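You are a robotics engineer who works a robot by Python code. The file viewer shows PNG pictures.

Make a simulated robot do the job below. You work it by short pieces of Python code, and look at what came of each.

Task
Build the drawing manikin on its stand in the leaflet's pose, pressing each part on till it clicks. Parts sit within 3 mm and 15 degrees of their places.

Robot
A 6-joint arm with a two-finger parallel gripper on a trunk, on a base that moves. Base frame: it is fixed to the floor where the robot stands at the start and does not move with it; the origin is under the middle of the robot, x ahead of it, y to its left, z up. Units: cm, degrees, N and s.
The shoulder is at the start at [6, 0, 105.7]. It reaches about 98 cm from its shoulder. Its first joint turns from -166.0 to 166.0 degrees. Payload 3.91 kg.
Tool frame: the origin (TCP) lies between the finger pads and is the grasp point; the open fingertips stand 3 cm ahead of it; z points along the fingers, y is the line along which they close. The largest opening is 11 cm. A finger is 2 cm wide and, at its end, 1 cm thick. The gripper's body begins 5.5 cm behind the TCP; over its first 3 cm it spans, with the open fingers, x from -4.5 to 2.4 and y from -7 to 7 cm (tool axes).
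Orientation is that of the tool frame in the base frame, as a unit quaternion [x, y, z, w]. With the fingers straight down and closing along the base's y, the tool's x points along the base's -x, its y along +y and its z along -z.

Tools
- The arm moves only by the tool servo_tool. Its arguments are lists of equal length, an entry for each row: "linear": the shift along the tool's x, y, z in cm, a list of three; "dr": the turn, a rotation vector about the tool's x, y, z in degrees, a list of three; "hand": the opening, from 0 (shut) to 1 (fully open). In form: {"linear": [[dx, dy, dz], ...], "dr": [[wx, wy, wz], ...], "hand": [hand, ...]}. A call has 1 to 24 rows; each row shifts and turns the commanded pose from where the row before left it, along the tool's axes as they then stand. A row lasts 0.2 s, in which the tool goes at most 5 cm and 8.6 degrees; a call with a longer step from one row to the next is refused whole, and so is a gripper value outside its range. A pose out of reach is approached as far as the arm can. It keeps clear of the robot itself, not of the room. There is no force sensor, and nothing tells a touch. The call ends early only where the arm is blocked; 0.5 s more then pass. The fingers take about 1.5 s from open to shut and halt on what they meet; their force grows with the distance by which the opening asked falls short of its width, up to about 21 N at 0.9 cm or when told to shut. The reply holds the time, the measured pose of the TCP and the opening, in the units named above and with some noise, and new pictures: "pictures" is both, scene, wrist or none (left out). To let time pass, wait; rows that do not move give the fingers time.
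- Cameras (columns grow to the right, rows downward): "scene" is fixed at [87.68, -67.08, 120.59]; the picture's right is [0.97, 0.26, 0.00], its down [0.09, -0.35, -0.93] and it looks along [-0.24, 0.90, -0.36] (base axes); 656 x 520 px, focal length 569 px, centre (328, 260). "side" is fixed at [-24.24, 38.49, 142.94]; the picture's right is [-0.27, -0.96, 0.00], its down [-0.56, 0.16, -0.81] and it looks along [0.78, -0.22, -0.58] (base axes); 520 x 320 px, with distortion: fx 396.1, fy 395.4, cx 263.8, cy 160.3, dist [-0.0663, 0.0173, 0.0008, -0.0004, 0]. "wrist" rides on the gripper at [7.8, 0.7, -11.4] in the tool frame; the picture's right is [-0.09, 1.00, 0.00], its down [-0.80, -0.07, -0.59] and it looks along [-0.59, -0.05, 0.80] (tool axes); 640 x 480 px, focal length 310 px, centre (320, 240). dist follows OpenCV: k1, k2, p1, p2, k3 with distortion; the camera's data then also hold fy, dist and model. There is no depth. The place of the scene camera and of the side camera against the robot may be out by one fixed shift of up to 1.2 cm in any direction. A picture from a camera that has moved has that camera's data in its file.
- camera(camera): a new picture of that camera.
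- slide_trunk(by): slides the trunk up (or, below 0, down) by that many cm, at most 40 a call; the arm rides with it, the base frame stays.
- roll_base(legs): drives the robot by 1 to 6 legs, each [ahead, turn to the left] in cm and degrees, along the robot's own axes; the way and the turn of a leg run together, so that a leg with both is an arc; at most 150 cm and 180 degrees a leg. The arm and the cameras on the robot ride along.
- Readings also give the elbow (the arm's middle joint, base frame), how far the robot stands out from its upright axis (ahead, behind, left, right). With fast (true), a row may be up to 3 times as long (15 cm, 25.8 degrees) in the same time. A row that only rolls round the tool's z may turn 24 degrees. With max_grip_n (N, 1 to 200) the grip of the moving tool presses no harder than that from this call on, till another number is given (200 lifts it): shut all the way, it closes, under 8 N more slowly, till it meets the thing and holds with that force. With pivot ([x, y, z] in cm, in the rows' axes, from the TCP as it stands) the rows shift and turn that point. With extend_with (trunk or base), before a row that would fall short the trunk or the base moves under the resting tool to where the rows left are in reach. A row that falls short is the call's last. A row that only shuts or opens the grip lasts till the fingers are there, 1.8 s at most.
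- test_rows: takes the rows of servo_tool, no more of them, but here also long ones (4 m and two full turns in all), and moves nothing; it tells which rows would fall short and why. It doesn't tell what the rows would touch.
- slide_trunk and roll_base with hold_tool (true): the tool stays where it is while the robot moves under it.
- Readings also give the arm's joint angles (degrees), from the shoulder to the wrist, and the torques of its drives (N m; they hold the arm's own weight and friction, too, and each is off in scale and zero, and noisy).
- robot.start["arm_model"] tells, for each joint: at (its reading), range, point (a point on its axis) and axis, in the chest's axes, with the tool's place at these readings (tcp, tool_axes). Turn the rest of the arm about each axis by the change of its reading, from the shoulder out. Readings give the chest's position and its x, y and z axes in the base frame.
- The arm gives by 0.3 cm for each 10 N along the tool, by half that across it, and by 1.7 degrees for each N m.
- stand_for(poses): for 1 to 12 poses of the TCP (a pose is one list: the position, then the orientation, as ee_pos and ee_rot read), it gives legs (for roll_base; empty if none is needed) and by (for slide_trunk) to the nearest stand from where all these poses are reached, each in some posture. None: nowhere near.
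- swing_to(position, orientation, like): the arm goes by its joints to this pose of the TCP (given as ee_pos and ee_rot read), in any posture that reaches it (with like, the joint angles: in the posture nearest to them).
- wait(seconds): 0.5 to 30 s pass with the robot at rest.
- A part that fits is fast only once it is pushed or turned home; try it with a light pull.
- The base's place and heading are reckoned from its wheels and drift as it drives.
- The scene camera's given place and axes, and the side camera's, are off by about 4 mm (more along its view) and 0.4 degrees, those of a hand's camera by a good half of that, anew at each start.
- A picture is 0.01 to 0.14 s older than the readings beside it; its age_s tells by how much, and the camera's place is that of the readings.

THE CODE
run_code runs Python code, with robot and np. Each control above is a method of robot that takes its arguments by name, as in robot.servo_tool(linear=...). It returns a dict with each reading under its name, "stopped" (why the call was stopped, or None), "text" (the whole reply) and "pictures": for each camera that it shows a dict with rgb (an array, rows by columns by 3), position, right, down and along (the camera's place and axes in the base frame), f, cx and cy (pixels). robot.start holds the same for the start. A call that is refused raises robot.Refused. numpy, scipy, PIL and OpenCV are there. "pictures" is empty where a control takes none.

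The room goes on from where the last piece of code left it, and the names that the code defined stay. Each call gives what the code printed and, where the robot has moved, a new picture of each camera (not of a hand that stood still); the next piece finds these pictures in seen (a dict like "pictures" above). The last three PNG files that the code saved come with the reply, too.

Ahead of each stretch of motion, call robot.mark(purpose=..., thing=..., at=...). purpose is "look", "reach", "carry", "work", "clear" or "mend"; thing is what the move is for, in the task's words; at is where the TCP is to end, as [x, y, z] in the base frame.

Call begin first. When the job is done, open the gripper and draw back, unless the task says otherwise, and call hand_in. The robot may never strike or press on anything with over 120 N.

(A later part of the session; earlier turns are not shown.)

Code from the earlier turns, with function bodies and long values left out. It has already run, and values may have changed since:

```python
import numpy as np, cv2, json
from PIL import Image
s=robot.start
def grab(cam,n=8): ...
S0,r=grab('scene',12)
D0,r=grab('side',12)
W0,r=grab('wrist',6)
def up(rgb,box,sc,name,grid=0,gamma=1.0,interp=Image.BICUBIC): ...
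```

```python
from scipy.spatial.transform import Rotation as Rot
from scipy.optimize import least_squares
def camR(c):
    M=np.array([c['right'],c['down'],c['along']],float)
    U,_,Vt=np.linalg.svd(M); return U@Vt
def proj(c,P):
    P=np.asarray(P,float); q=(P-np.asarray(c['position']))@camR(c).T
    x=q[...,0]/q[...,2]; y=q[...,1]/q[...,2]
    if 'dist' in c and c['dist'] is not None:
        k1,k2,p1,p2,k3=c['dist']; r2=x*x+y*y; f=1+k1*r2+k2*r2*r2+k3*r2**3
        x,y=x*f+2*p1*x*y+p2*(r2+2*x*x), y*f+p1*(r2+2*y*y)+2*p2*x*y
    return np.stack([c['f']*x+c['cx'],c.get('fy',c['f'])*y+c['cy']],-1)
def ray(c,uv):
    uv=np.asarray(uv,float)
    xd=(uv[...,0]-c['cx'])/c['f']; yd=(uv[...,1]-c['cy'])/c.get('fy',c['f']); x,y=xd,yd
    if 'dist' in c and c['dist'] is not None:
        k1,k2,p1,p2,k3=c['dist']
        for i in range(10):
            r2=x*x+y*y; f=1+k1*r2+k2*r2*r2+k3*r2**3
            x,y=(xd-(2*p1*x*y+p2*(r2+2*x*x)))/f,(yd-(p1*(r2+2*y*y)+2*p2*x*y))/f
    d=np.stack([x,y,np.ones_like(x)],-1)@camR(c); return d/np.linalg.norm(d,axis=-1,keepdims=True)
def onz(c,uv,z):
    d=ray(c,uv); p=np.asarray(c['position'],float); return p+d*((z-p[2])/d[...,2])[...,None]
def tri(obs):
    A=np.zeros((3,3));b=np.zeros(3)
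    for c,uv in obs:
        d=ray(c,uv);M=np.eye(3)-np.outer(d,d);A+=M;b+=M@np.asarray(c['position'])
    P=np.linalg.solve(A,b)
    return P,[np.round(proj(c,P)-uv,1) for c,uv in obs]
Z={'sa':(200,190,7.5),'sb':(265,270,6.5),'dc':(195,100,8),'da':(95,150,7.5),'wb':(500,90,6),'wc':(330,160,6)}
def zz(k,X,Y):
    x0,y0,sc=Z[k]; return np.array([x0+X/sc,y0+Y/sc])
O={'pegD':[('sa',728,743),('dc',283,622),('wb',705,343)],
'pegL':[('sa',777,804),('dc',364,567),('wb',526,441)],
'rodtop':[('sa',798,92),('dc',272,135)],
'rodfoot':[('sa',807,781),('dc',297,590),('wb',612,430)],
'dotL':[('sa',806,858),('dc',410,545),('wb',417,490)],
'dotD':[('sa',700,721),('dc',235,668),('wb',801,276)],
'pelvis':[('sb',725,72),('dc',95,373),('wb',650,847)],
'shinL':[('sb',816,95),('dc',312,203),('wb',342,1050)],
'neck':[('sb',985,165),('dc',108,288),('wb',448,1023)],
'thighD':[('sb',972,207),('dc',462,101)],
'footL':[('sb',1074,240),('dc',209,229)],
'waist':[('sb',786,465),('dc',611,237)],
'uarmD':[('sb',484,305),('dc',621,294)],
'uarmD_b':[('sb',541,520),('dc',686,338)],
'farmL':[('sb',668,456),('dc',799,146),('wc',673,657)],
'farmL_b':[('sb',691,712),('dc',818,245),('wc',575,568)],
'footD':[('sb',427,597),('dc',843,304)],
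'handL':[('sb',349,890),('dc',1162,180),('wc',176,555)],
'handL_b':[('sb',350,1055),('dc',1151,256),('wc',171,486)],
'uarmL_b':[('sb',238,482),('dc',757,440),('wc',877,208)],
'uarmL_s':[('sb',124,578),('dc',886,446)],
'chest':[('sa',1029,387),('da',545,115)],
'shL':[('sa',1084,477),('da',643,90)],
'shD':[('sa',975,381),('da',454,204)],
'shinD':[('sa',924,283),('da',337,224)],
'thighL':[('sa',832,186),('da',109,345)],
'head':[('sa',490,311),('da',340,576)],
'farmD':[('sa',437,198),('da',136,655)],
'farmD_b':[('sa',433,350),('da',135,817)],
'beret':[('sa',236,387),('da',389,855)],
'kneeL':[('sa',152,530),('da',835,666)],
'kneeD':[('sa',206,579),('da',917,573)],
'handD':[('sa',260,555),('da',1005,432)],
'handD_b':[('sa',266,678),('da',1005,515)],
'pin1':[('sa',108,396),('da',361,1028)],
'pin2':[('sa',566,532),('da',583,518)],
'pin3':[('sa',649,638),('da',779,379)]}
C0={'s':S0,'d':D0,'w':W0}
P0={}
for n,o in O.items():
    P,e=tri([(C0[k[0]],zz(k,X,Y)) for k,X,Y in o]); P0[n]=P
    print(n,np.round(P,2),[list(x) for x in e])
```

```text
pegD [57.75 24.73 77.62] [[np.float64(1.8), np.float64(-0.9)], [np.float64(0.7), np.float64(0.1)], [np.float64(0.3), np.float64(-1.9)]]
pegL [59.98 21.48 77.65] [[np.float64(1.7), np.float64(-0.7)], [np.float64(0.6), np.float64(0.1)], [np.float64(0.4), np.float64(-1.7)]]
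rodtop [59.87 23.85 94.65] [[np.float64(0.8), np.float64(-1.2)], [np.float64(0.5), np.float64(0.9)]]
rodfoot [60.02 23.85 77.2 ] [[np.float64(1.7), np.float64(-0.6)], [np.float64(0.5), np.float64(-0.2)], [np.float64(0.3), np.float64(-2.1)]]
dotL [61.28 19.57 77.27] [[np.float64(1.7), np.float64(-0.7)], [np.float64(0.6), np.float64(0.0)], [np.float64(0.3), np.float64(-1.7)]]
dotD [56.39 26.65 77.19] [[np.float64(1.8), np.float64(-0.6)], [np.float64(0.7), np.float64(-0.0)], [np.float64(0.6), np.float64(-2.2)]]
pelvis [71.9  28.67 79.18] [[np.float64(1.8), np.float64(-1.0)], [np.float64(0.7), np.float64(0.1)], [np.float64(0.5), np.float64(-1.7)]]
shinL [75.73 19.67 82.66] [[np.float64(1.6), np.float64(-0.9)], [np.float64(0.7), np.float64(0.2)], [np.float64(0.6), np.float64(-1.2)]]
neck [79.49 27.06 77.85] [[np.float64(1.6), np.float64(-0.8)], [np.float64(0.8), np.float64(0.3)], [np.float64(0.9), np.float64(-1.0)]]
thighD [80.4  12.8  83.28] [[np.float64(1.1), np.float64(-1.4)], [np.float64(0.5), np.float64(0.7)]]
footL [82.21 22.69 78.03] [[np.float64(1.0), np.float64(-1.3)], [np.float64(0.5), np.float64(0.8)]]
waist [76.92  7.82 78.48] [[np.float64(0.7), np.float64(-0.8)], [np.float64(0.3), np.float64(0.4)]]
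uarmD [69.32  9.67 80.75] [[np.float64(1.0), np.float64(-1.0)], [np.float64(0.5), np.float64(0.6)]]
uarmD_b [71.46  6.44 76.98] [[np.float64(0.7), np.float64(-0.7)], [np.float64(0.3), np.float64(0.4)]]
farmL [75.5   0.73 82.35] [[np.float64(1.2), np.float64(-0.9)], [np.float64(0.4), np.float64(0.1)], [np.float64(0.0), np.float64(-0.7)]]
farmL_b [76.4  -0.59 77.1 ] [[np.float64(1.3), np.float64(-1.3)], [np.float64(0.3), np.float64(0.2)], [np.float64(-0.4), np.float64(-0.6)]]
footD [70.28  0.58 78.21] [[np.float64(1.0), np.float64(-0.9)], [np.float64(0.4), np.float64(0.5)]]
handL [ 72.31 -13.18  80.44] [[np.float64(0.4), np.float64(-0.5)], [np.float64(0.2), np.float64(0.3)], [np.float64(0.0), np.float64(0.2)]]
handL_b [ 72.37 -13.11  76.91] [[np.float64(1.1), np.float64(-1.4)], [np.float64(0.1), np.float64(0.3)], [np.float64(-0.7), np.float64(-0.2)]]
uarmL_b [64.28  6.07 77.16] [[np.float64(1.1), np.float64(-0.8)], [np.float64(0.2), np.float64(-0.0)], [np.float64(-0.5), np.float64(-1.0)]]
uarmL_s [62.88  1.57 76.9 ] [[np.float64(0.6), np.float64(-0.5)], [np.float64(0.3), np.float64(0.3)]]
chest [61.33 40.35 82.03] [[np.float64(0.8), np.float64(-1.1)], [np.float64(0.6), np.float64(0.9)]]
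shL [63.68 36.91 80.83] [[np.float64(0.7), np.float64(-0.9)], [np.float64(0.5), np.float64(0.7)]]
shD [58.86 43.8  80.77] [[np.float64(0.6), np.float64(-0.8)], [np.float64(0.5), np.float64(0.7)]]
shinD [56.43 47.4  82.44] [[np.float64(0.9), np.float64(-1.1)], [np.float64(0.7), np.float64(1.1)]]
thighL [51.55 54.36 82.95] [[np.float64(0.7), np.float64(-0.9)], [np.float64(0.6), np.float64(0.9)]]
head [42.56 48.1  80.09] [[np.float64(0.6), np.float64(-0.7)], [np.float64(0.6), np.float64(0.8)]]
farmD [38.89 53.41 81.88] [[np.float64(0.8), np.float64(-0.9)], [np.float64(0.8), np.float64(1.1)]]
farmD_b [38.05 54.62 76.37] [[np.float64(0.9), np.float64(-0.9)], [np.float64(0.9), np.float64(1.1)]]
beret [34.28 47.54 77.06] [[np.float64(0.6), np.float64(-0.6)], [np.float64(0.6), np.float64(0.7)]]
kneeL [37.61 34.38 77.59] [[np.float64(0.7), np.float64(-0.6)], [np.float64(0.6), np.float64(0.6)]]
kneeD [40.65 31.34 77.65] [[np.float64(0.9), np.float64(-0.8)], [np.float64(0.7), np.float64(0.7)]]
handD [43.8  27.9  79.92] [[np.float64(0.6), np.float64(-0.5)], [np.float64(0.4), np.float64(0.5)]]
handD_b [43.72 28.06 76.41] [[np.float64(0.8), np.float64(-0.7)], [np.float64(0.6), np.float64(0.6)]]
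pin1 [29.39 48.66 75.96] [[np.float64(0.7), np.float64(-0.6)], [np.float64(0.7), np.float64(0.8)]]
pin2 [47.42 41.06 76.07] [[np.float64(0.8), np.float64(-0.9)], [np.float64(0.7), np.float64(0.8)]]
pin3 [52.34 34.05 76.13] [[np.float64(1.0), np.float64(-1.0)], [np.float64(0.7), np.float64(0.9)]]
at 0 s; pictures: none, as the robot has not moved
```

```python
LC={}
LC['TL'],e=tri([(S0,np.array([420+413/4.5,140+76/4.5])),(D0,np.array([60+372/4,194/4]))]);print(LC['TL'],e)
LC['BL'],e=tri([(S0,np.array([425+33/8,200+800/8])),(D0,np.array([60+542/4,565/4]))]);print(LC['BL'],e)
LC['BR'],e=tri([(S0,np.array([510+720/8,290+1162/8])),(D0,np.array([60+876/4,375/4]))]);print(LC['BR'],e)
ux=LC['BR']-LC['BL']; uy=LC['TL']-LC['BL']
print(np.linalg.norm(ux),np.linalg.norm(uy),ux@uy/np.linalg.norm(ux)/np.linalg.norm(uy))
def rectify(c,a0,a1,b0,b1,ppc,name=None):
    Lx=np.linalg.norm(ux);Ly=np.linalg.norm(uy)
    a=np.arange(a0,a1,1/ppc); b=np.arange(b1,b0,-1/ppc)
    A,B=np.meshgrid(a,b)
    P=LC['BL']+A[...,None]*ux/Lx+B[...,None]*uy/Ly
    uv=proj(c,P)-0.5
    im=cv2.remap(np.asarray(c['rgb'],np.float32),uv[...,0].astype(np.float32),uv[...,1].astype(np.float32),cv2.INTER_LANCZOS4)
    im=np.clip(im,0,255).astype(np.uint8)
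    if name: Image.fromarray(im).save(name)
    return im
rectify(S0,-1,38,-1,31,32,'a.png')
rectify(S0,17,37,-0.5,10.5,65,'b.png')
up(S0['rgb'],(0,0,160,200),5,'c.png',gamma=.7)
```

```text
[ 93.62072867  39.59203705 101.55616658] [array([ 1.4, -3. ]), array([0.6, 1.9])]
[81.35952527 31.17395727 75.34570976] [array([ 0.8, -1.1]), array([0.4, 0.7])]
[105.22263623  -3.58005842  75.85535205] [array([ 1.1, -1.4]), array([0.3, 0.5])]
42.160993903518616 30.136177966345336 0.01053568458556468
at 0 s; pictures: a.png, b.png, c.png
```

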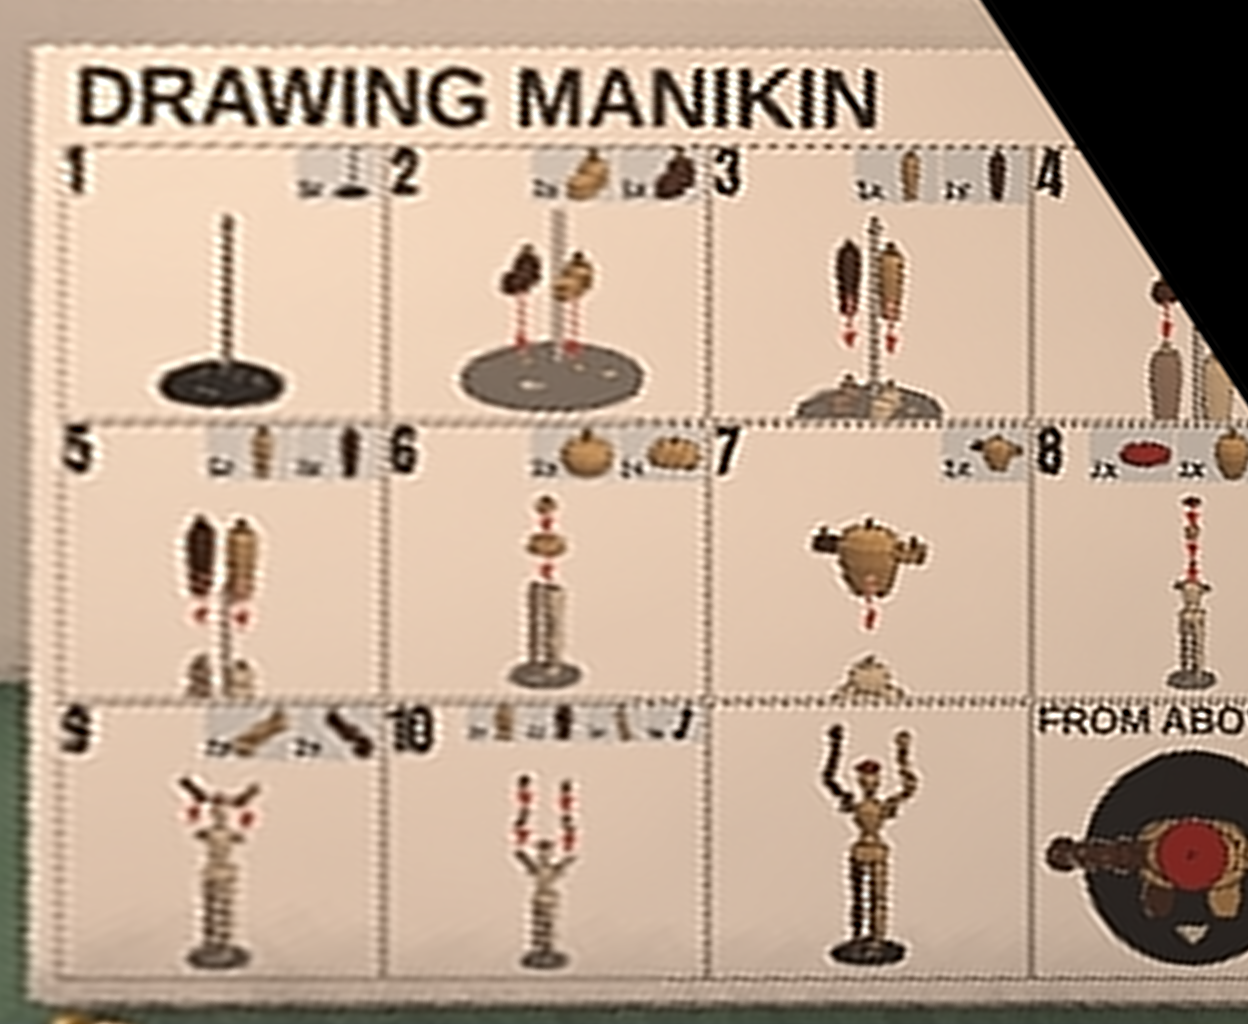

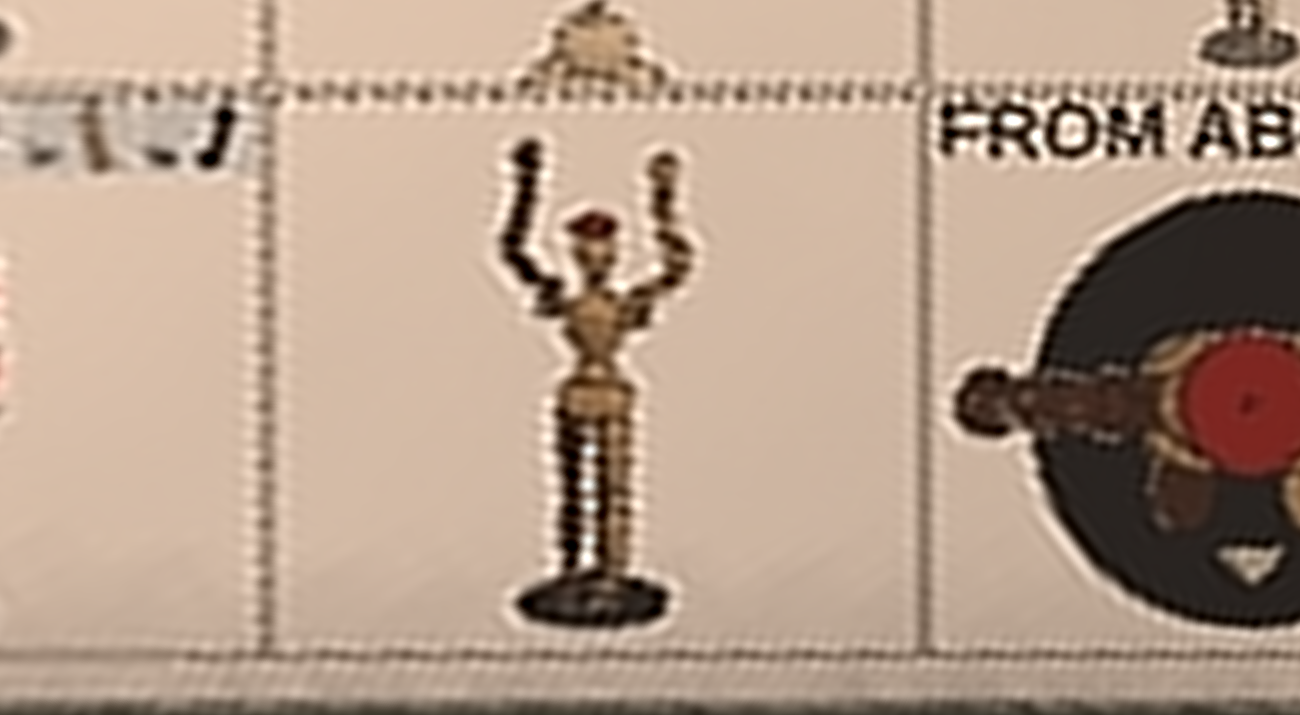

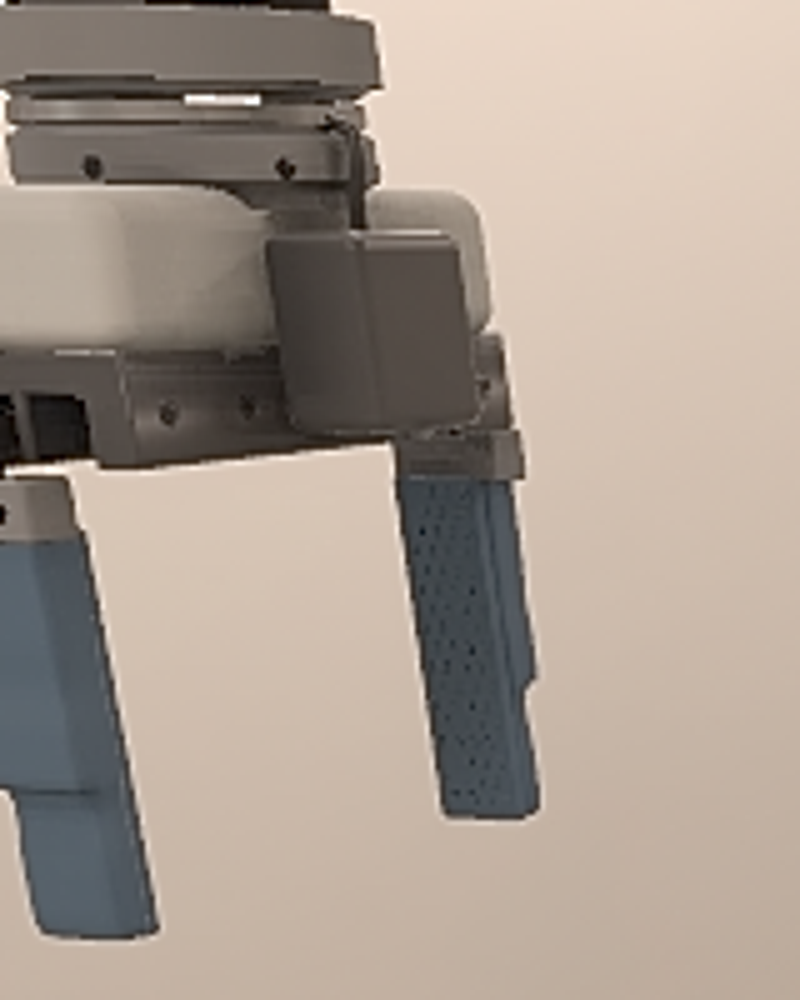

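```python
rectify(S0,30,42.5,-0.5,10.5,90,'a.png')
from PIL import ImageDraw
def T_from(r):
    T=np.eye(4); T[:3,:3]=Rot.from_quat(r['ee_rot']).as_matrix(); T[:3,3]=r['ee_pos']; return T
def ap(T,P): return np.asarray(P,float)@T[:3,:3].T+T[:3,3]
def boxedges(lo,hi):
    import itertools
    c=[np.array(p) for p in itertools.product(*zip(lo,hi))]
    return [(a,b) for i,a in enumerate(c) for b in c[i+1:] if np.sum(a!=b)==1]
def draw(c,box,sc,segs=(),pts=(),name=None,gamma=.85,grid=10,col=(0,255,0)):
    im=up(c['rgb'],box,sc,None,grid=grid,gamma=gamma); d=ImageDraw.Draw(im)
    f=lambda P:tuple((proj(c,P)-np.array(box[:2]))*sc)
    for a,b in segs: d.line([f(a),f(b)],fill=col)
    for p in pts:
        x,y=f(p); d.line([(x-5,y),(x+5,y)],fill=(255,0,0)); d.line([(x,y-5),(x,y+5)],fill=(255,0,0))
    if name: im.save(name)
    return im
T0=T_from(s)
E=boxedges((-1,5.5,0),(1,6.5,3))+boxedges((-1,-6.5,0),(1,-5.5,3))+boxedges((-1,5.5,-5.5),(1,7,0))+boxedges((-1,-7,-5.5),(1,-5.5,0))+boxedges((-4.5,-7,-8.5),(2.4,7,-5.5))
draw(S0,(0,0,160,200),5,[(ap(T0,a),ap(T0,b)) for a,b in E],name='b.png')
draw(D0,(370,0,520,120),7,[(ap(T0,a),ap(T0,b)) for a,b in E],pts=[W0['position']],name='c.png')
for i in range(5):
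    p=robot.camera(camera='wrist')['pictures']['wrist']; print(p['position'],p['along'],p['right'])
print(np.linalg.inv(T0)@np.r_[W0['position'],1], camR(W0)@T0[:3,:3])
```

```text
[ 38.28 -16.93 122.1 ] [ 0.5926 -0.0533 -0.8037] [ 0.0874  0.9962 -0.0017]
[ 38.28 -16.93 122.1 ] [ 0.5926 -0.0533 -0.8037] [ 0.0874  0.9962 -0.0017]
[ 38.28 -16.93 122.1 ] [ 0.5926 -0.0533 -0.8037] [ 0.0874  0.9962 -0.0017]
[ 38.28 -16.93 122.1 ] [ 0.5926 -0.0533 -0.8037] [ 0.0874  0.9962 -0.0017]
[ 38.28 -16.93 122.1 ] [ 0.5926 -0.0533 -0.8037] [ 0.0874  0.9962 -0.0017]
[  7.98874402   0.63597874 -11.45         1.        ] [[-0.08931839  0.99600165  0.00171436]
 [-0.80059321 -0.07077059 -0.59501432]
 [-0.59251392 -0.05451822  0.80371327]]
at 0 s; pictures: a.png, b.png, c.png
```

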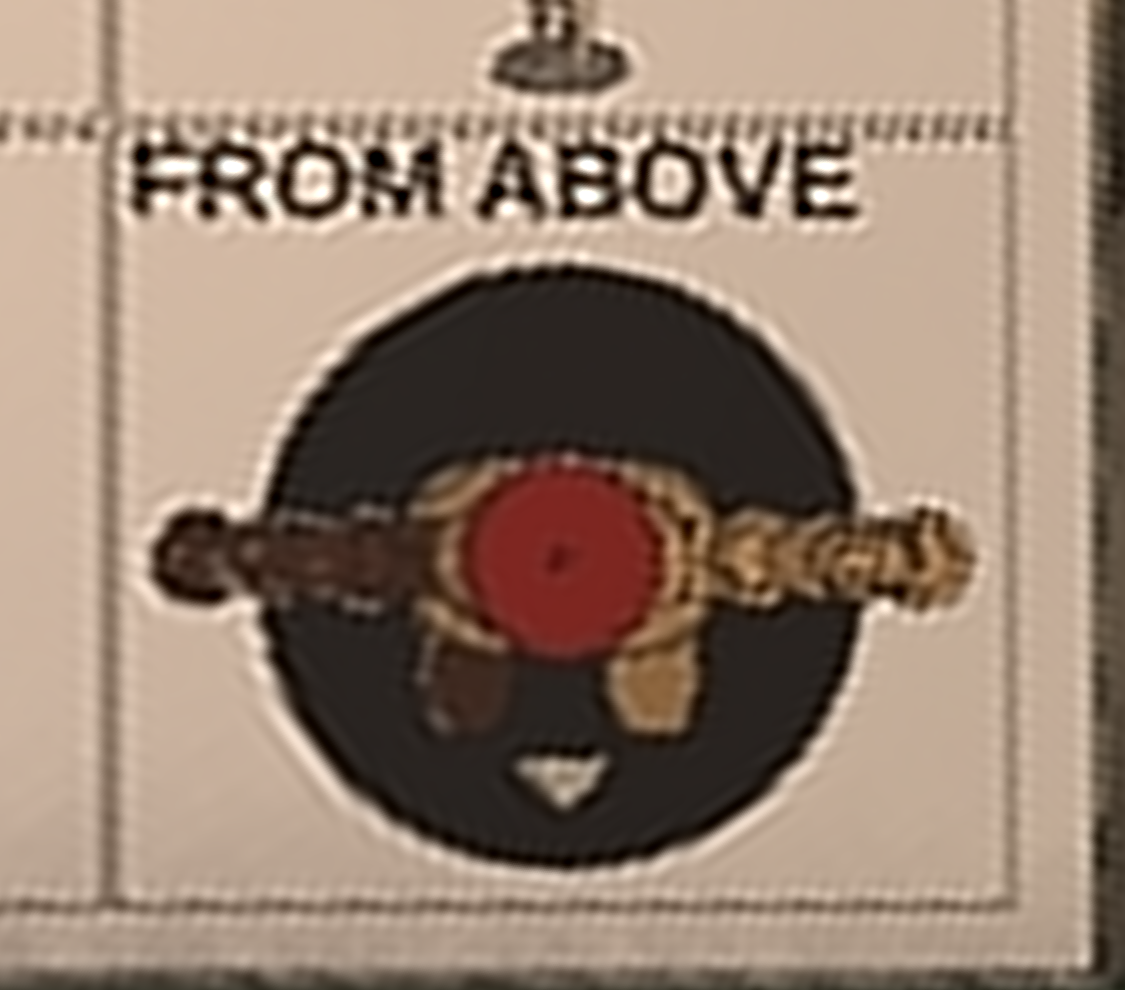

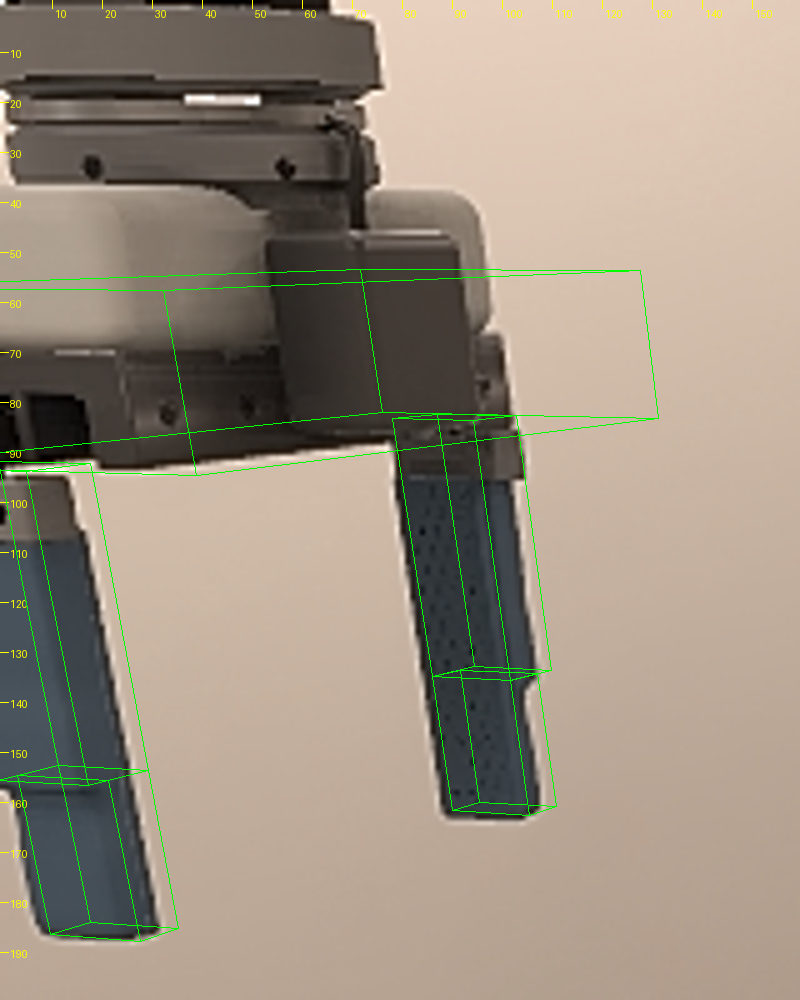

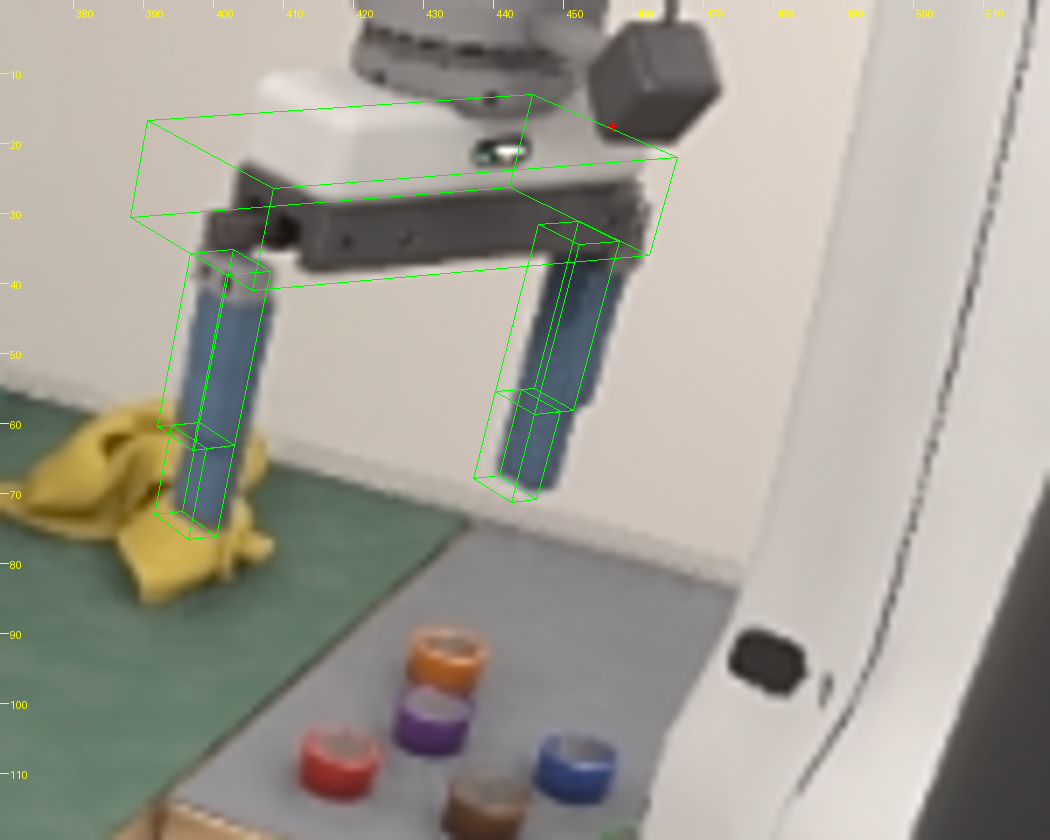

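```python
import time
np.set_printoptions(precision=2,suppress=True,linewidth=160)
def onplane(c,uv,p0,n):
    d=ray(c,uv);p=np.asarray(c['position'],float); return p+d*(((np.asarray(p0)-p)@n)/(d@n))
Ti=np.linalg.inv(T0)
off=np.array([2.2,-1.2])
for nm,(X,Y),xp in [('box near top',(358,232),-4.5),('box far top',(456,238),-4.5),('box near bot',(380,432),-4.5),('box far bot',(477,422),-4.5),('housing near top',(115,200),-2.4),('housing far top',(480,200),-2.4),('housing far bot',(492,325),-2.4),('rail near bot',(135,467),-1.5),('rail near top',(122,353),-1.5),('rail far top',(503,338),-1.5),('flange r',(378,160),0),('flange l',(10,160),0),('flange2 r',(380,60),0)]:
    P=onplane(S0,np.array([X/5,Y/5])+off,ap(T0,[xp,0,0]),T0[:3,0] if xp else np.array([.64,-.77,0])); print(nm,ap(Ti,P))
for nm,(X,Y) in [('cam l',(587,75)),('cam r',(720,90)),('cam top',(660,20)),('cam bot',(650,146))]:
    P=onplane(D0,np.array([370+X/7-2.5,Y/7+1.3]),ap(T0,[8.6,0.7,-12.4]),np.array(ray(D0,[463,12.]))); print(nm,ap(Ti,P))
# toe directions
for nm,a,b in [('footD',('sb',340,712),('dc',915,343)),('footL',('sb',1083,335),('dc',262,243))]:
    print(nm,onz(S0,zz(*a)+[1,-1.2],76.9)-P0[nm],onz(D0,zz(*b)+[.5,.6],76.9)-P0[nm])
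r=robot.test_rows(linear=[[-10,0,0],[-10,0,0]],dr=[[0,0,-45],[0,-20,0]],hand=[1,1]); print(r)
```

```text
box near top [-4.5  -1.52 -9.46]
box far top [-4.5   1.33 -9.33]
box near bot [-4.5  -1.75 -5.95]
box far bot [-4.5   1.18 -5.94]
housing near top [ -2.4   -5.05 -10.01]
housing far top [ -2.4    5.2  -10.02]
housing far bot [-2.4   5.03 -7.59]
rail near bot [-1.5  -4.71 -5.5 ]
rail near top [-1.5  -4.52 -7.45]
rail far top [-1.5   6.61 -7.26]
flange r [ -2.47   2.05 -10.74]
flange l [  2.43  -2.01 -10.71]
flange2 r [ -2.7    2.24 -12.54]
cam l [  7.44   1.95 -12.5 ]
cam r [  9.67  -0.55 -12.58]
cam top [  8.13   0.63 -14.06]
cam bot [  9.05   0.69 -10.99]
footD [-1.18 -2.81 -1.31] [-1.48 -2.46 -1.31]
footL [ 0.6  -3.26 -1.13] [ 0.34 -2.14 -1.13]
{'stopped': None, 'text': 'every row is in reach', 'every row is in reach': '', 'pictures': {}}
at 0 s; pictures: scene, wrist, side
```

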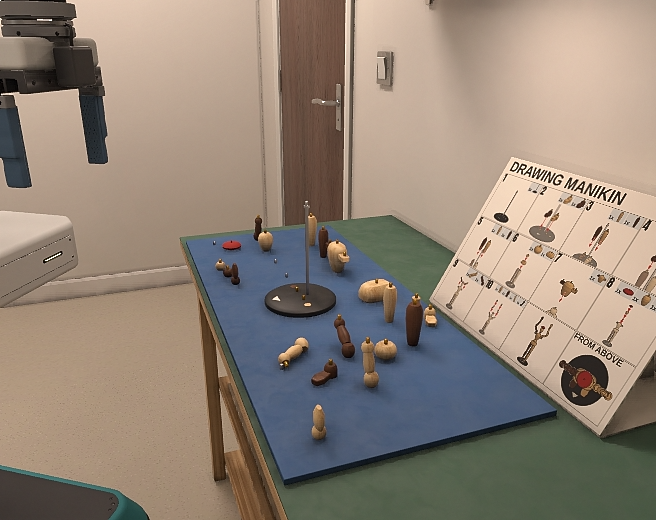

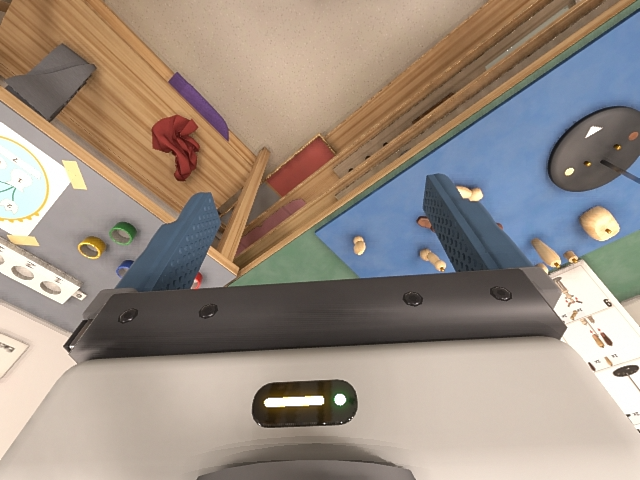

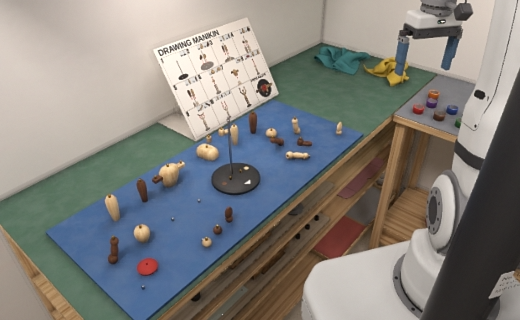

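```python
from scipy.spatial.transform import Slerp
def Rz(a): return Rot.from_euler('z',a,degrees=True).as_matrix()
def Rht(h,t,roll=0):
    t=np.radians(t); R=np.array([[-np.cos(t),0,np.sin(t)],[0,1,0],[-np.sin(t),0,-np.cos(t)]])
    return Rz(h)@R@Rz(roll)
def mkT(R,p): T=np.eye(4);T[:3,:3]=R;T[:3,3]=p;return T
def pose(p,h,t): return mkT(Rht(h,t),p)
def tip_pose(ptip,h,t): R=Rht(h,t); return mkT(R,np.asarray(ptip,float)-3*R[:,2])
def sh(T,d): T=T.copy();T[:3,3]+=np.asarray(d,float);return T
def hv(h): return np.array([np.cos(np.radians(h)),np.sin(np.radians(h)),0])
UP=np.array([0,0,1.])
def ht_of(T):
    y=T[:3,1]; h=np.degrees(np.arctan2(y[1],y[0]))-90; z=T[:3,2]
    return np.array([(h+180)%360-180,np.degrees(np.arctan2(z@hv(h),-z[2])),np.degrees(np.arcsin(y[2]))])
# --- arm model
AM=s['arm_model']; JI=[0,1,3,4,5,6]
CH=np.array([0,0,105.6])
def fk(q):
    T=np.eye(4); pts=[]
    for j,a in zip(JI,q):
        ax=np.array(AM['axis'][j]);ax=ax/np.linalg.norm(ax);pt=np.array(AM['point'][j])
        pts.append(ap(T,pt)+CH)
        R=Rot.from_rotvec(ax*np.radians(a-AM['at'][j])).as_matrix(); T=T@mkT(R,pt-R@pt)
    return sh(T@mkT(np.array(AM['tool_axes']).T,AM['tcp']),CH),pts
QLO=np.array([AM['range'][j][0] for j in JI]);QHI=np.array([AM['range'][j][1] for j in JI])
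def ik(T,q0):
    def f(q):
        A,_=fk(q); return np.r_[A[:3,3]-T[:3,3],20*Rot.from_matrix(A[:3,:3].T@T[:3,:3]).as_rotvec()]
    r=least_squares(f,np.clip(q0,QLO+.1,QHI-.1),bounds=(QLO,QHI),xtol=1e-6,ftol=1e-6); return r.x,np.linalg.norm(r.fun)
QN=np.array([s['joint angles'][j] for j in JI])
# --- gripper distance field
def sdbox(P,lo,hi):
    lo=np.array(lo,float);hi=np.array(hi,float);q=np.abs(P-(lo+hi)/2)-(hi-lo)/2
    return np.linalg.norm(np.maximum(q,0),axis=-1)+np.minimum(q.max(-1),0)
def sdcap(P,a,b,r):
    a=np.array(a,float);b=np.array(b,float);d=b-a;t=np.clip((P-a)@d/max(d@d,1e-9),0,1);return np.linalg.norm(P-a-t[:,None]*d,axis=-1)-r
def sdcyl(P,z0,z1,r):
    q=np.stack([np.hypot(P[:,0],P[:,1])-r,np.abs(P[:,2]-(z0+z1)/2)-(z1-z0)/2],-1)
    return np.linalg.norm(np.maximum(q,0),axis=-1)+np.minimum(q.max(-1),0)
def gboxes(w):
    h=w/2
    return {'tip+':((-1,h,0.1),(1,h+1,3)),'tip-':((-1,-h-1,0.1),(1,-h,3)),'fin+':((-1,h,-5.5),(1,h+1.5,0.2)),'fin-':((-1,-h-1.5,-5.5),(1,-h,0.2)),
    'rail':((-1.6,-7,-7.5),(1.6,7,-5.5)),'house':((-2.5,-5.4,-10.1),(2.5,5.4,-7.4)),'box':((-4.5,-1.7,-9.6),(-1.5,1.6,-5.7))}
def gsd(P,w):
    D={k:sdbox(P,*b).min() for k,b in gboxes(w).items()}
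    D['flange']=sdcyl(P,-14,-10,3.8).min(); D['wrist']=sdcyl(P,-26,-14,5).min()
    D['cam']=min(sdcap(P,(8.5,.7,-12.4),(8.5,.7,-12.4),2.4).min(),sdcap(P,(8,.5,-13),(3,0,-14.5),1.2).min())
    return D
# --- rough part models (origin: socket mouth)
def rev(prof,sx=1,sy=1,c=(0,0,0),n=20,dz=.3):
    prof=np.array(prof,float); zs=np.unique(np.r_[np.arange(prof[0,0],prof[-1,0],dz),prof[:,0]]); rs=np.interp(zs,prof[:,0],prof[:,1])
    a=np.arange(n)*2*np.pi/n
    return np.array([[sx*r*np.cos(t),sy*r*np.sin(t),z] for z,r in zip(zs,rs) for t in a])+np.array(c)
def ball(r,zc,z0,z1): return [(z,np.sqrt(max(r*r-(z-zc)**2,0.01))) for z in np.linspace(z0,z1,11)]
def peg(c): return rev([(0,.27),(.55,.27)],c=c,n=10)
def shaft(a,b,r):
    a=np.array(a,float);b=np.array(b,float);L=np.linalg.norm(b-a);P=rev([(0,r*.7),(L*.45,r),(L,r*.7)],n=12)
    return P@Rot.align_vectors([(b-a)/L],[[0,0,1]])[0].as_matrix().T+a
def boxpts(lo,hi,d=.4):
    g=[np.linspace(l,h,max(2,int((h-l)/d)+1)) for l,h in zip(lo,hi)]; return np.stack(np.meshgrid(*g),-1).reshape(-1,3)
M={}
M['foot']=np.r_[rev([(0,.93),(1.4,.93),(2,.5)]),boxpts((0,-.95,0),(3.5,.95,1)),peg((0,0,2))]
M['shin']=np.r_[rev([(0,.72),(4.6,1.17),(6,1.05),(6.5,.7)]),peg((0,0,6.5))]
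M['knee']=np.r_[rev(ball(1.02,.8,0,1.6)),peg((0,0,1.6))]
M['thigh']=np.r_[rev([(0,.82),(5,1.35),(6.5,1.25),(7,.8)]),peg((0,0,7))]
M['pelvis']=np.r_[rev([(0,1.8),(1.2,2.1),(2.5,1.9),(3,1.4)],sx=1.55,n=36),peg((0,0,3))]
M['waist']=np.r_[rev([(0,.9),(.5,1.5),(1.1,1.7),(1.7,1.5),(2.2,.9)]),peg((0,0,2.2))]
M['chest']=np.r_[rev([(0,1.1),(3.8,2),(5.2,1.8),(6,1)],sx=1.35,n=30),boxpts((-5.1,-.9,3.8),(5.1,.9,4.7)),peg((0,0,6)),peg((4.2,0,4.7)),peg((-4.2,0,4.7))]
M['neck']=np.r_[rev([(0,.75),(1.7,.75)]),peg((0,0,1.7))]
M['head']=np.r_[rev([(0,.8),(1.2,1.5),(2.6,1.8),(3.6,1.5),(4.2,.8)]),peg((0,0,4.2))]
M['beret']=rev([(0,1.6),(.4,2.1),(.9,1.3),(1.1,.2),(1.4,.15)])
M['uarm']=np.r_[rev(ball(1.0,.8,0,1.6)),shaft((0,0,.8),(3.9,0,3.7),.8),rev(ball(.85,3.7,3,4.35),c=(3.9,0,0)),peg((3.9,0,4.35))]
M['farm']=np.r_[rev(ball(1.0,.8,0,1.6)),shaft((0,0,.8),(1.5,0,5.3),.8),rev(ball(.85,5.3,4.6,6),c=(1.5,0,0)),peg((1.5,0,6))]
M['hand']=np.r_[rev(ball(.88,.7,0,1.4)),rev([(1.2,.5),(2.6,.95),(4.4,.4)])]
def kind(n): return n[:-1] if n[-1] in 'LD' else n
def matz(p): return 75.85
PT={}
def yaw_of(d): return np.degrees(np.arctan2(d[1],d[0]))
for n in ['footL','footD','shinL','shinD','kneeL','kneeD','thighL','thighD','pelvis','waist','chest','neck','head','beret','uarmD','farmL','farmD','handL','handD']:
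    p=P0.get(n+'_b',P0[n]).copy(); p[2]=75.85
    y={'footL':-80,'footD':-116,'pelvis':25,'chest':-55}.get(n,0)
    if kind(n) in('uarm','farm'): y=yaw_of(P0[n]-P0[n+'_b'])
    PT[n]=mkT(Rz(y),p)
ez=hv(-53);ex=hv(-143);PT['uarmL']=mkT(np.stack([ex,np.cross(ez,ex),ez],1),np.array([64.28,6.07,76.9])-.8*ez)
FIX={}
FIX['leaflet']=np.array([LC['BL']+a*ux+b*uy for a in np.linspace(0,1,60) for b in np.linspace(0,1,45)])
FIX['rod']=rev([(77,.32),(93.9,.32),(94,.5),(94.3,.5),(94.31,.28),(94.9,.28)],c=(59.95,23.85,0),n=12)
FIX['base']=np.array([[58.87+r*np.cos(a),23.1+r*np.sin(a),77.15] for r in np.arange(0,6.6,.5) for a in np.linspace(0,6.28,60)])
for k in('pin1','pin2','pin3'): FIX[k]=peg((P0[k][0],P0[k][1],75.85))
MATZ=75.85
def clearance(Ts,ws,skip=(),held=None,top=5,body_only=()):
    obs={n:ap(T,M[kind(n)]) for n,T in PT.items() if n not in skip and (held is None or n!=held[0])}; obs.update({k:v for k,v in FIX.items() if k not in skip})
    from scipy.spatial import cKDTree
    res={}; trees={}
    for i,(T,w) in enumerate(zip(Ts,ws)):
        Ti=np.linalg.inv(T)
        for n,P in obs.items():
            if np.linalg.norm(P-T[:3,3],axis=1).min()>28: continue
            for k,d in gsd(ap(Ti,P),w).items():
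                if n in body_only and k[:3] in('tip','fin'): continue
                if d<res.get(n,(99,))[0]: res[n]=(d,k,i)
            if held is not None and n not in held[2:]:
                if n not in trees: trees[n]=cKDTree(P)
                d=trees[n].query(ap(T@held[1],M[kind(held[0])]),distance_upper_bound=4)[0].min()
                if d<res.get(n,(99,))[0]: res[n]=(d,'held',i)
        low=[(ap(T,np.array([e[0] for e in boxedges(*b)]+[b[1]]))[:,2].min()-MATZ,k) for k,b in gboxes(w).items()]+[(ap(T,[8.5,.7,-12.4])[2]-2.4-MATZ,'cam')]
        d,k=min(low)
        if d<res.get('mat',(99,))[0]: res['mat']=(d,k,i)
    return '; '.join('%s %.2f %s@%d'%(n,*v) for n,v in sorted(res.items(),key=lambda x:x[1][0])[:top])
for n,h,t,z in [('footD',64,30,.8),('footL',100,30,.8),('shinL',45,30,3.5),('thighD',30,30,4),('neck',20,30,.7),('pelvis',25,30,1),('farmL',30,25,.7),('waist',30,30,.8),('thighL',45,30,4),('kneeL',35,30,.7),('kneeD',35,30,.7)]:
    T=tip_pose(PT[n][:3,3]+z*UP,h,t); q,e=ik(T,QN); print(n,q.round(0),round(e,2),clearance([T],[3.6],skip=(n,)))
for h in(-55,-20,35,70,100,125):
    for z in(78,92,105,116):
        T=tip_pose([58.9,23.1,z],h,30); q,e=ik(T,QN); print(h,z,q.round(0),round(e,2))
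```

```text
footD [  10.   56.   88.   51.   38. -115.] 0.0 mat 0.30 tip+@0; farmL 2.35 tip-@0; uarmL 2.99 fin+@0; uarmD 3.97 tip+@0; handL 6.00 house@0
footL [ -8.  91.  11.  31.  77. -98.] 1.5 mat 0.30 tip+@0; leaflet 1.89 tip-@0; thighD 2.00 house@0; shinL 2.03 rail@0; neck 3.17 tip+@0
shinL [-10.  56.  83.  47.  23. -76.] 0.0 mat 3.00 tip+@0; thighD 3.56 fin-@0; footL 4.72 tip-@0; pelvis 5.19 tip+@0; uarmD 6.48 cam@0
thighD [ -6.  58.  77.  35.  21. -54.] 0.0 mat 3.50 tip+@0; waist 3.62 tip-@0; shinL 4.01 fin+@0; footL 5.34 tip+@0; farmL 6.03 rail@0
neck [-20.  64.  71.  -0.  16.   1.] 0.0 mat 0.20 tip+@0; shinL 0.27 rail@0; footL 1.32 tip-@0; pelvis 1.42 fin+@0; rod 2.60 cam@0
pelvis [-23.  56.  88.   8.   6. -10.] 0.0 rod -3.02 wrist@0; mat 0.50 tip+@0; shinL 4.05 rail@0; chest 4.18 rail@0; neck 4.90 tip-@0
farmL [  5.  57.  83.  38.  23. -69.] 0.0 mat 0.28 tip+@0; footD 2.30 fin+@0; waist 3.97 tip+@0; uarmD 4.77 tip+@0; handL 5.72 rail@0
waist [ -2.  57.  86.  55.  17. -78.] 0.0 mat 0.30 tip+@0; farmL 1.01 rail@0; uarmD 2.27 fin+@0; thighD 3.67 tip+@0; uarmL 5.62 cam@0
thighL [-51.  52.  91. -22.   8.  27.] 0.0 mat 3.50 tip+@0; shinD 4.05 fin-@0; farmD 5.60 rail@0; head 6.93 cam@0; chest 7.93 rail@0
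kneeL [-51.  41. 135.  19. -26.  -3.] 0.0 mat 0.20 tip+@0; kneeD 0.44 tip-@0; handD 4.87 fin-@0; beret 8.60 tip+@0; head 10.71 tip+@0
kneeD [-44.  41. 136.  11. -26.  -1.] 0.0 mat 0.20 tip+@0; kneeL 0.41 tip+@0; handD 0.78 tip-@0; pin2 10.09 tip+@0; pin3 10.16 tip-@0
-55 78 [-35.  51.  96. -47.  43. 129.] 0.0
-55 92 [-35.  37.  96. -39.  53. 116.] 0.0
-55 105 [-35.  28.  90. -33.  66. 105.] 0.0
-55 116 [-35.  24.  79. -31.  79.  97.] 0.0
-20 78 [-33.  46. 110. -79.  24. 127.] 0.0
-20 92 [-33.  30. 110. -51.  31.  96.] 0.0
-20 105 [-33.  19. 104. -35.  44.  76.] 0.0
-20 116 [-33.  14.  93. -28.  57.  65.] 0.0
35 78 [ -21.   44.  117.  143.   12. -157.] 0.0
35 92 [-21.  26. 117.  44.  10. -56.] 0.0
35 105 [-21.  15. 110.  16.  27. -27.] 0.0
35 116 [-21.   9. 100.  10.  43. -20.] 0.0
70 78 [ -14.   46.  109.   76.   25. -127.] 0.0
70 92 [-14.  31. 109.  50.  33. -97.] 0.0
70 105 [-14.  20. 103.  35.  46. -79.] 0.0
70 116 [-14.  15.  92.  29.  59. -68.] 0.0
100 78 [ -12.   51.   97.   49.   42. -128.] 0.0
100 92 [ -12.   37.   97.   39.   52. -115.] 0.0
100 105 [ -12.   27.   91.   33.   65. -103.] 0.0
100 116 [-12.  23.  80.  31.  78. -95.] 0.0
125 78 [ -13.   56.   86.   34.   56. -136.] 0.0
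125 92 [ -13.   43.   86.   30.   67. -128.] 0.0
125 105 [ -13.   34.   79.   28.   80. -120.] 0.0
125 116 [ -13.   31.   67.   28.   94. -113.] 0.0
at 0 s; pictures: none, as the robot has not moved
```

```python
for dz in(-20,-30):
    CH=np.array([0,0,105.6+dz]); print('trunk',dz)
    q0=np.array([-20,40,100,0,40,0.])
    for n,h,t,z in [('footD',64,30,.8),('footL',100,30,.8),('shinL',45,30,3.5),('thighD',30,30,4),('neck',20,15,.7),('pelvis',25,0,1),('farmL',30,25,.7),('thighL',45,30,4),('kneeL',35,30,.7),('kneeL',70,30,.7),('kneeD',20,30,.7),('beret',35,10,.7),('handD',35,30,1),('handL',10,30,1)]:
        T=tip_pose(PT[n][:3,3]+z*UP,h,t); q,e=ik(T,q0); print(' ',n,h,q.round(0),round(e,2))
    for h,t in((-55,25),(-20,30),(35,30),(35,0),(125,25)):
        for z in(78,92,116):
            T=tip_pose([58.9,23.1,z],h,t); q,e=ik(T,q0); print(' ',h,t,z,q.round(0),round(e,2),fk(q)[1][2].round(0))
CH=np.array([0,0,105.6])
for uv in[(180,238),(290,520)]: P=onz(S0,np.array(uv,float),75.2); print('table edge',P,P@hv(34.6))
```

```text
trunk -20
  footD 64 [ 10.  38.  87.  37.  52. -96.] 0.0
  footL 100 [ -8.  76.  11.  30.  90. -90.] 1.74
  shinL 45 [-10.  39.  80.  27.  39. -52.] 0.0
  thighD 30 [ -6.  42.  74.  19.  38. -36.] 0.0
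  neck 20 [-20.  56.  48.  -0.  61.   0.] 0.0
  pelvis 25 [-24.  55.  48.  -0.  77.  -1.] 0.0
  farmL 30 [  5.  40.  82.  22.  40. -50.] 0.0
  thighL 45 [-51.  34.  87.  -6.  29.  11.] 0.0
  kneeL 35 [-51.   9. 134. -48.  11.  62.] 0.0
  kneeL 70 [-40.  10. 133.  55.  18. -81.] 0.0
  kneeD 20 [-49.  10. 133. -55.  17.  80.] 0.0
  beret 35 [-61.  25. 104.  -7.  42.  31.] 0.0
  handD 35 [-37.   9. 134.  -9.   7.  11.] 0.0
  handL 10 [ 15.  34.  94.  28.  28. -47.] 0.0
  -55 25 78 [-33.  32.  94. -30.  58. 105.] 0.0 [ 26.  13. 118.]
  -55 25 92 [-33.  25.  82. -26.  74.  96.] 0.0 [ 23.  11. 120.]
  -55 25 116 [-33.  35.  27. -28. 115.  76.] 0.0 [ 28.  14. 116.]
  -20 30 78 [-33.  24. 108. -42.  36.  85.] 0.0 [ 23.  11. 120.]
  -20 30 92 [-33.  15.  97. -30.  52.  69.] 0.0 [ 18.   8. 123.]
  -20 30 116 [-33.  17.  58. -24.  87.  50.] 0.0 [ 19.   8. 123.]
  35 30 78 [-21.  20. 115.  25.  17. -36.] 0.0 [ 22.   6. 122.]
  35 30 92 [-21.  11. 104.  12.  37. -22.] 0.0 [ 16.   4. 124.]
  35 30 116 [-21.  11.  66.   7.  74. -14.] 0.0 [ 16.   4. 124.]
  35 0 78 [-24.  32.  90.  -0.  58. -11.] 0.0 [ 28.  10. 118.]
  35 0 92 [-24.  26.  77.  -0.  77. -11.] 0.0 [ 25.   8. 120.]
  35 0 116 [-24.  33.  28.   0. 115. -11.] 1.95 [ 29.  10. 117.]
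  125 25 78 [ -14.   37.   85.   25.   70. -122.] 0.0 [ 32.   7. 115.]
  125 25 92 [ -14.   31.   73.   23.   86. -114.] 0.0 [ 29.   6. 118.]
  125 25 116 [-14.  34.  31.  28. 115. -98.] 2.82 [ 31.   6. 117.]
trunk -30
  footD 64 [ 10.  32.  81.  33.  63. -88.] 0.0
  footL 100 [ -8.  69.  11.  31.  93. -87.] 3.18
  shinL 45 [-10.  35.  71.  22.  50. -45.] 0.0
  thighD 30 [ -6.  38.  65.  15.  50. -31.] 0.0
  neck 20 [-20.  56.  33.  -0.  76.   0.] 0.0
  pelvis 25 [-24.  55.  33.  -0.  92.  -1.] 0.0
  farmL 30 [  5.  35.  74.  18.  51. -44.] 0.0
  thighL 45 [-51.  30.  79.  -5.  41.   9.] 0.0
  kneeL 35 [-51.  -1. 127. -19.  26.  31.] 0.0
  kneeL 70 [-40.   0. 126.  29.  31. -52.] 0.0
  kneeD 20 [-49.   0. 126. -29.  30.  51.] 0.0
  beret 35 [-61.  19.  96.  -5.  56.  29.] 0.0
  handD 35 [-37.  -1. 127.  -3.  24.   4.] 0.0
  handL 10 [ 15.  27.  88.  20.  39. -38.] 0.0
  -55 25 78 [-33.  26.  86. -27.  69.  99.] 0.0 [ 23.  12. 110.]
  -55 25 92 [-33.  24.  68. -25.  88.  89.] 0.0 [ 22.  11. 111.]
  -55 25 116 [-35.  33.  17. -32. 115.  70.] 5.03 [ 27.  14. 107.]
  -20 30 78 [-33.  17. 101. -33.  47.  73.] 0.0 [ 19.   8. 113.]
  -20 30 92 [-33.  13.  85. -26.  65.  60.] 0.0 [ 17.   7. 114.]
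  -20 30 116 [-33.  34.  11. -26. 112.  38.] 0.9 [ 27.  14. 107.]
  35 30 78 [-21.  13. 108.  14.  31. -24.] 0.0 [ 18.   4. 114.]
  35 30 92 [-21.   8.  92.   9.  52. -18.] 0.0 [ 15.   3. 115.]
  35 30 116 [-21.  23.  30.   7.  98. -11.] 0.0 [ 24.   7. 111.]
  35 0 78 [-24.  27.  82.  -0.  72. -11.] 0.0 [ 26.   9. 110.]
  35 0 92 [-24.  26.  61.  -0.  93. -11.] 0.0 [ 25.   8. 110.]
  35 0 116 [-24.  31.  19.   0. 115. -11.] 7.2 [ 28.   9. 108.]
  125 25 78 [ -14.   32.   77.   24.   81. -116.] 0.0 [ 29.   6. 108.]
  125 25 92 [ -14.   31.   57.   24.  101. -108.] 0.0 [ 29.   6. 108.]
  125 25 116 [-13.  32.  22.  33. 115. -91.] 7.65 [ 30.   5. 108.]
table edge [18.73 51.27 75.2 ] 44.52797939012455
table edge [ 72.63 -25.33  75.2 ] 45.39734274447879
at 0 s; pictures: none, as the robot has not moved
```

```python
U=hv(-55.4);V=hv(34.6)
for uv in[(238,272),(0,88),(100,165)]: P=onz(W0,np.array(uv,float),75.2); print('table2 edge',P,P@U,P@V)
for z in(20,25,30,35):
    print(z,[onz(S0,np.array(uv,float),z) for uv in[(0,465),(60,476),(120,490),(147,518)]])
for uv in[(75,222),(72,216),(0,211),(78,262)]: print('chest box',[onz(S0,np.array(uv,float),z) for z in(85,90,95)])
print('leg',[onz(S0,np.array([217,480.]),0)],onz(S0,np.array([217,480.]),0)@V)
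T=tip_pose(PT['footL'][:3,3]+.8*UP,100,30);T2=tip_pose(PT['footL'][:3,3]+9*UP,100,30);T3=tip_pose([58.9,23.1,78],35,30)
L=lambda T:list(T[:3,3])+list(Rot.from_matrix(T[:3,:3]).as_quat())
print(robot.stand_for(poses=[L(T),L(T2),L(T3)]))
```

```text
table2 edge [ 79.51 -37.41  75.2 ] 75.93928147514106 44.20605125827063
table2 edge [ 43.   -61.85  75.2 ] 75.32652593225468 0.2727030877645387
table2 edge [ 54.98 -53.77  75.2 ] 75.47792279031644 14.725295885931823
20 [array([-22.38,  23.43,  20.  ]), array([-5.01, 24.  , 20.  ]), array([12.07, 23.68, 20.  ]), array([22.96, 17.72, 20.  ])]
25 [array([-16.91,  18.93,  25.  ]), array([-0.41, 19.47, 25.  ]), array([15.83, 19.17, 25.  ]), array([26.18, 13.51, 25.  ])]
30 [array([-11.44,  14.43,  30.  ]), array([ 4.2 , 14.95, 30.  ]), array([19.59, 14.66, 30.  ]), array([29.4 ,  9.29, 30.  ])]
35 [array([-5.97,  9.93, 35.  ]), array([ 8.81, 10.42, 35.  ]), array([23.34, 10.15, 35.  ]), array([32.61,  5.08, 35.  ])]
chest box [array([ 7.32, 29.4 , 85.  ]), array([18.61, 15.84, 90.  ]), array([29.9 ,  2.29, 95.  ])]
chest box [array([ 3.84, 32.97, 85.  ]), array([15.62, 18.91, 90.  ]), array([27.4 ,  4.86, 95.  ])]
chest box [array([-14.21,  32.16,  85.  ]), array([ 0.1 , 18.22, 90.  ]), array([14.42,  4.28, 95.  ])]
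chest box [array([22.91,  9.78, 85.  ]), array([32.01, -1.02, 90.  ]), array([ 41.11, -11.82,  95.  ])]
leg [array([22.24, 52.53,  0.  ])] 48.132594716137
{'stopped': None, 'text': 'legs: [[0.0, -18.4], [23.72, 0.0], [0.0, 18.4]]\nby: 0.0', 'legs': [[0.0, -18.4], [23.72, 0.0], [0.0, 18.4]], 'by': 0.0, 'pictures': {}}
at 0 s; pictures: scene, wrist, side
```

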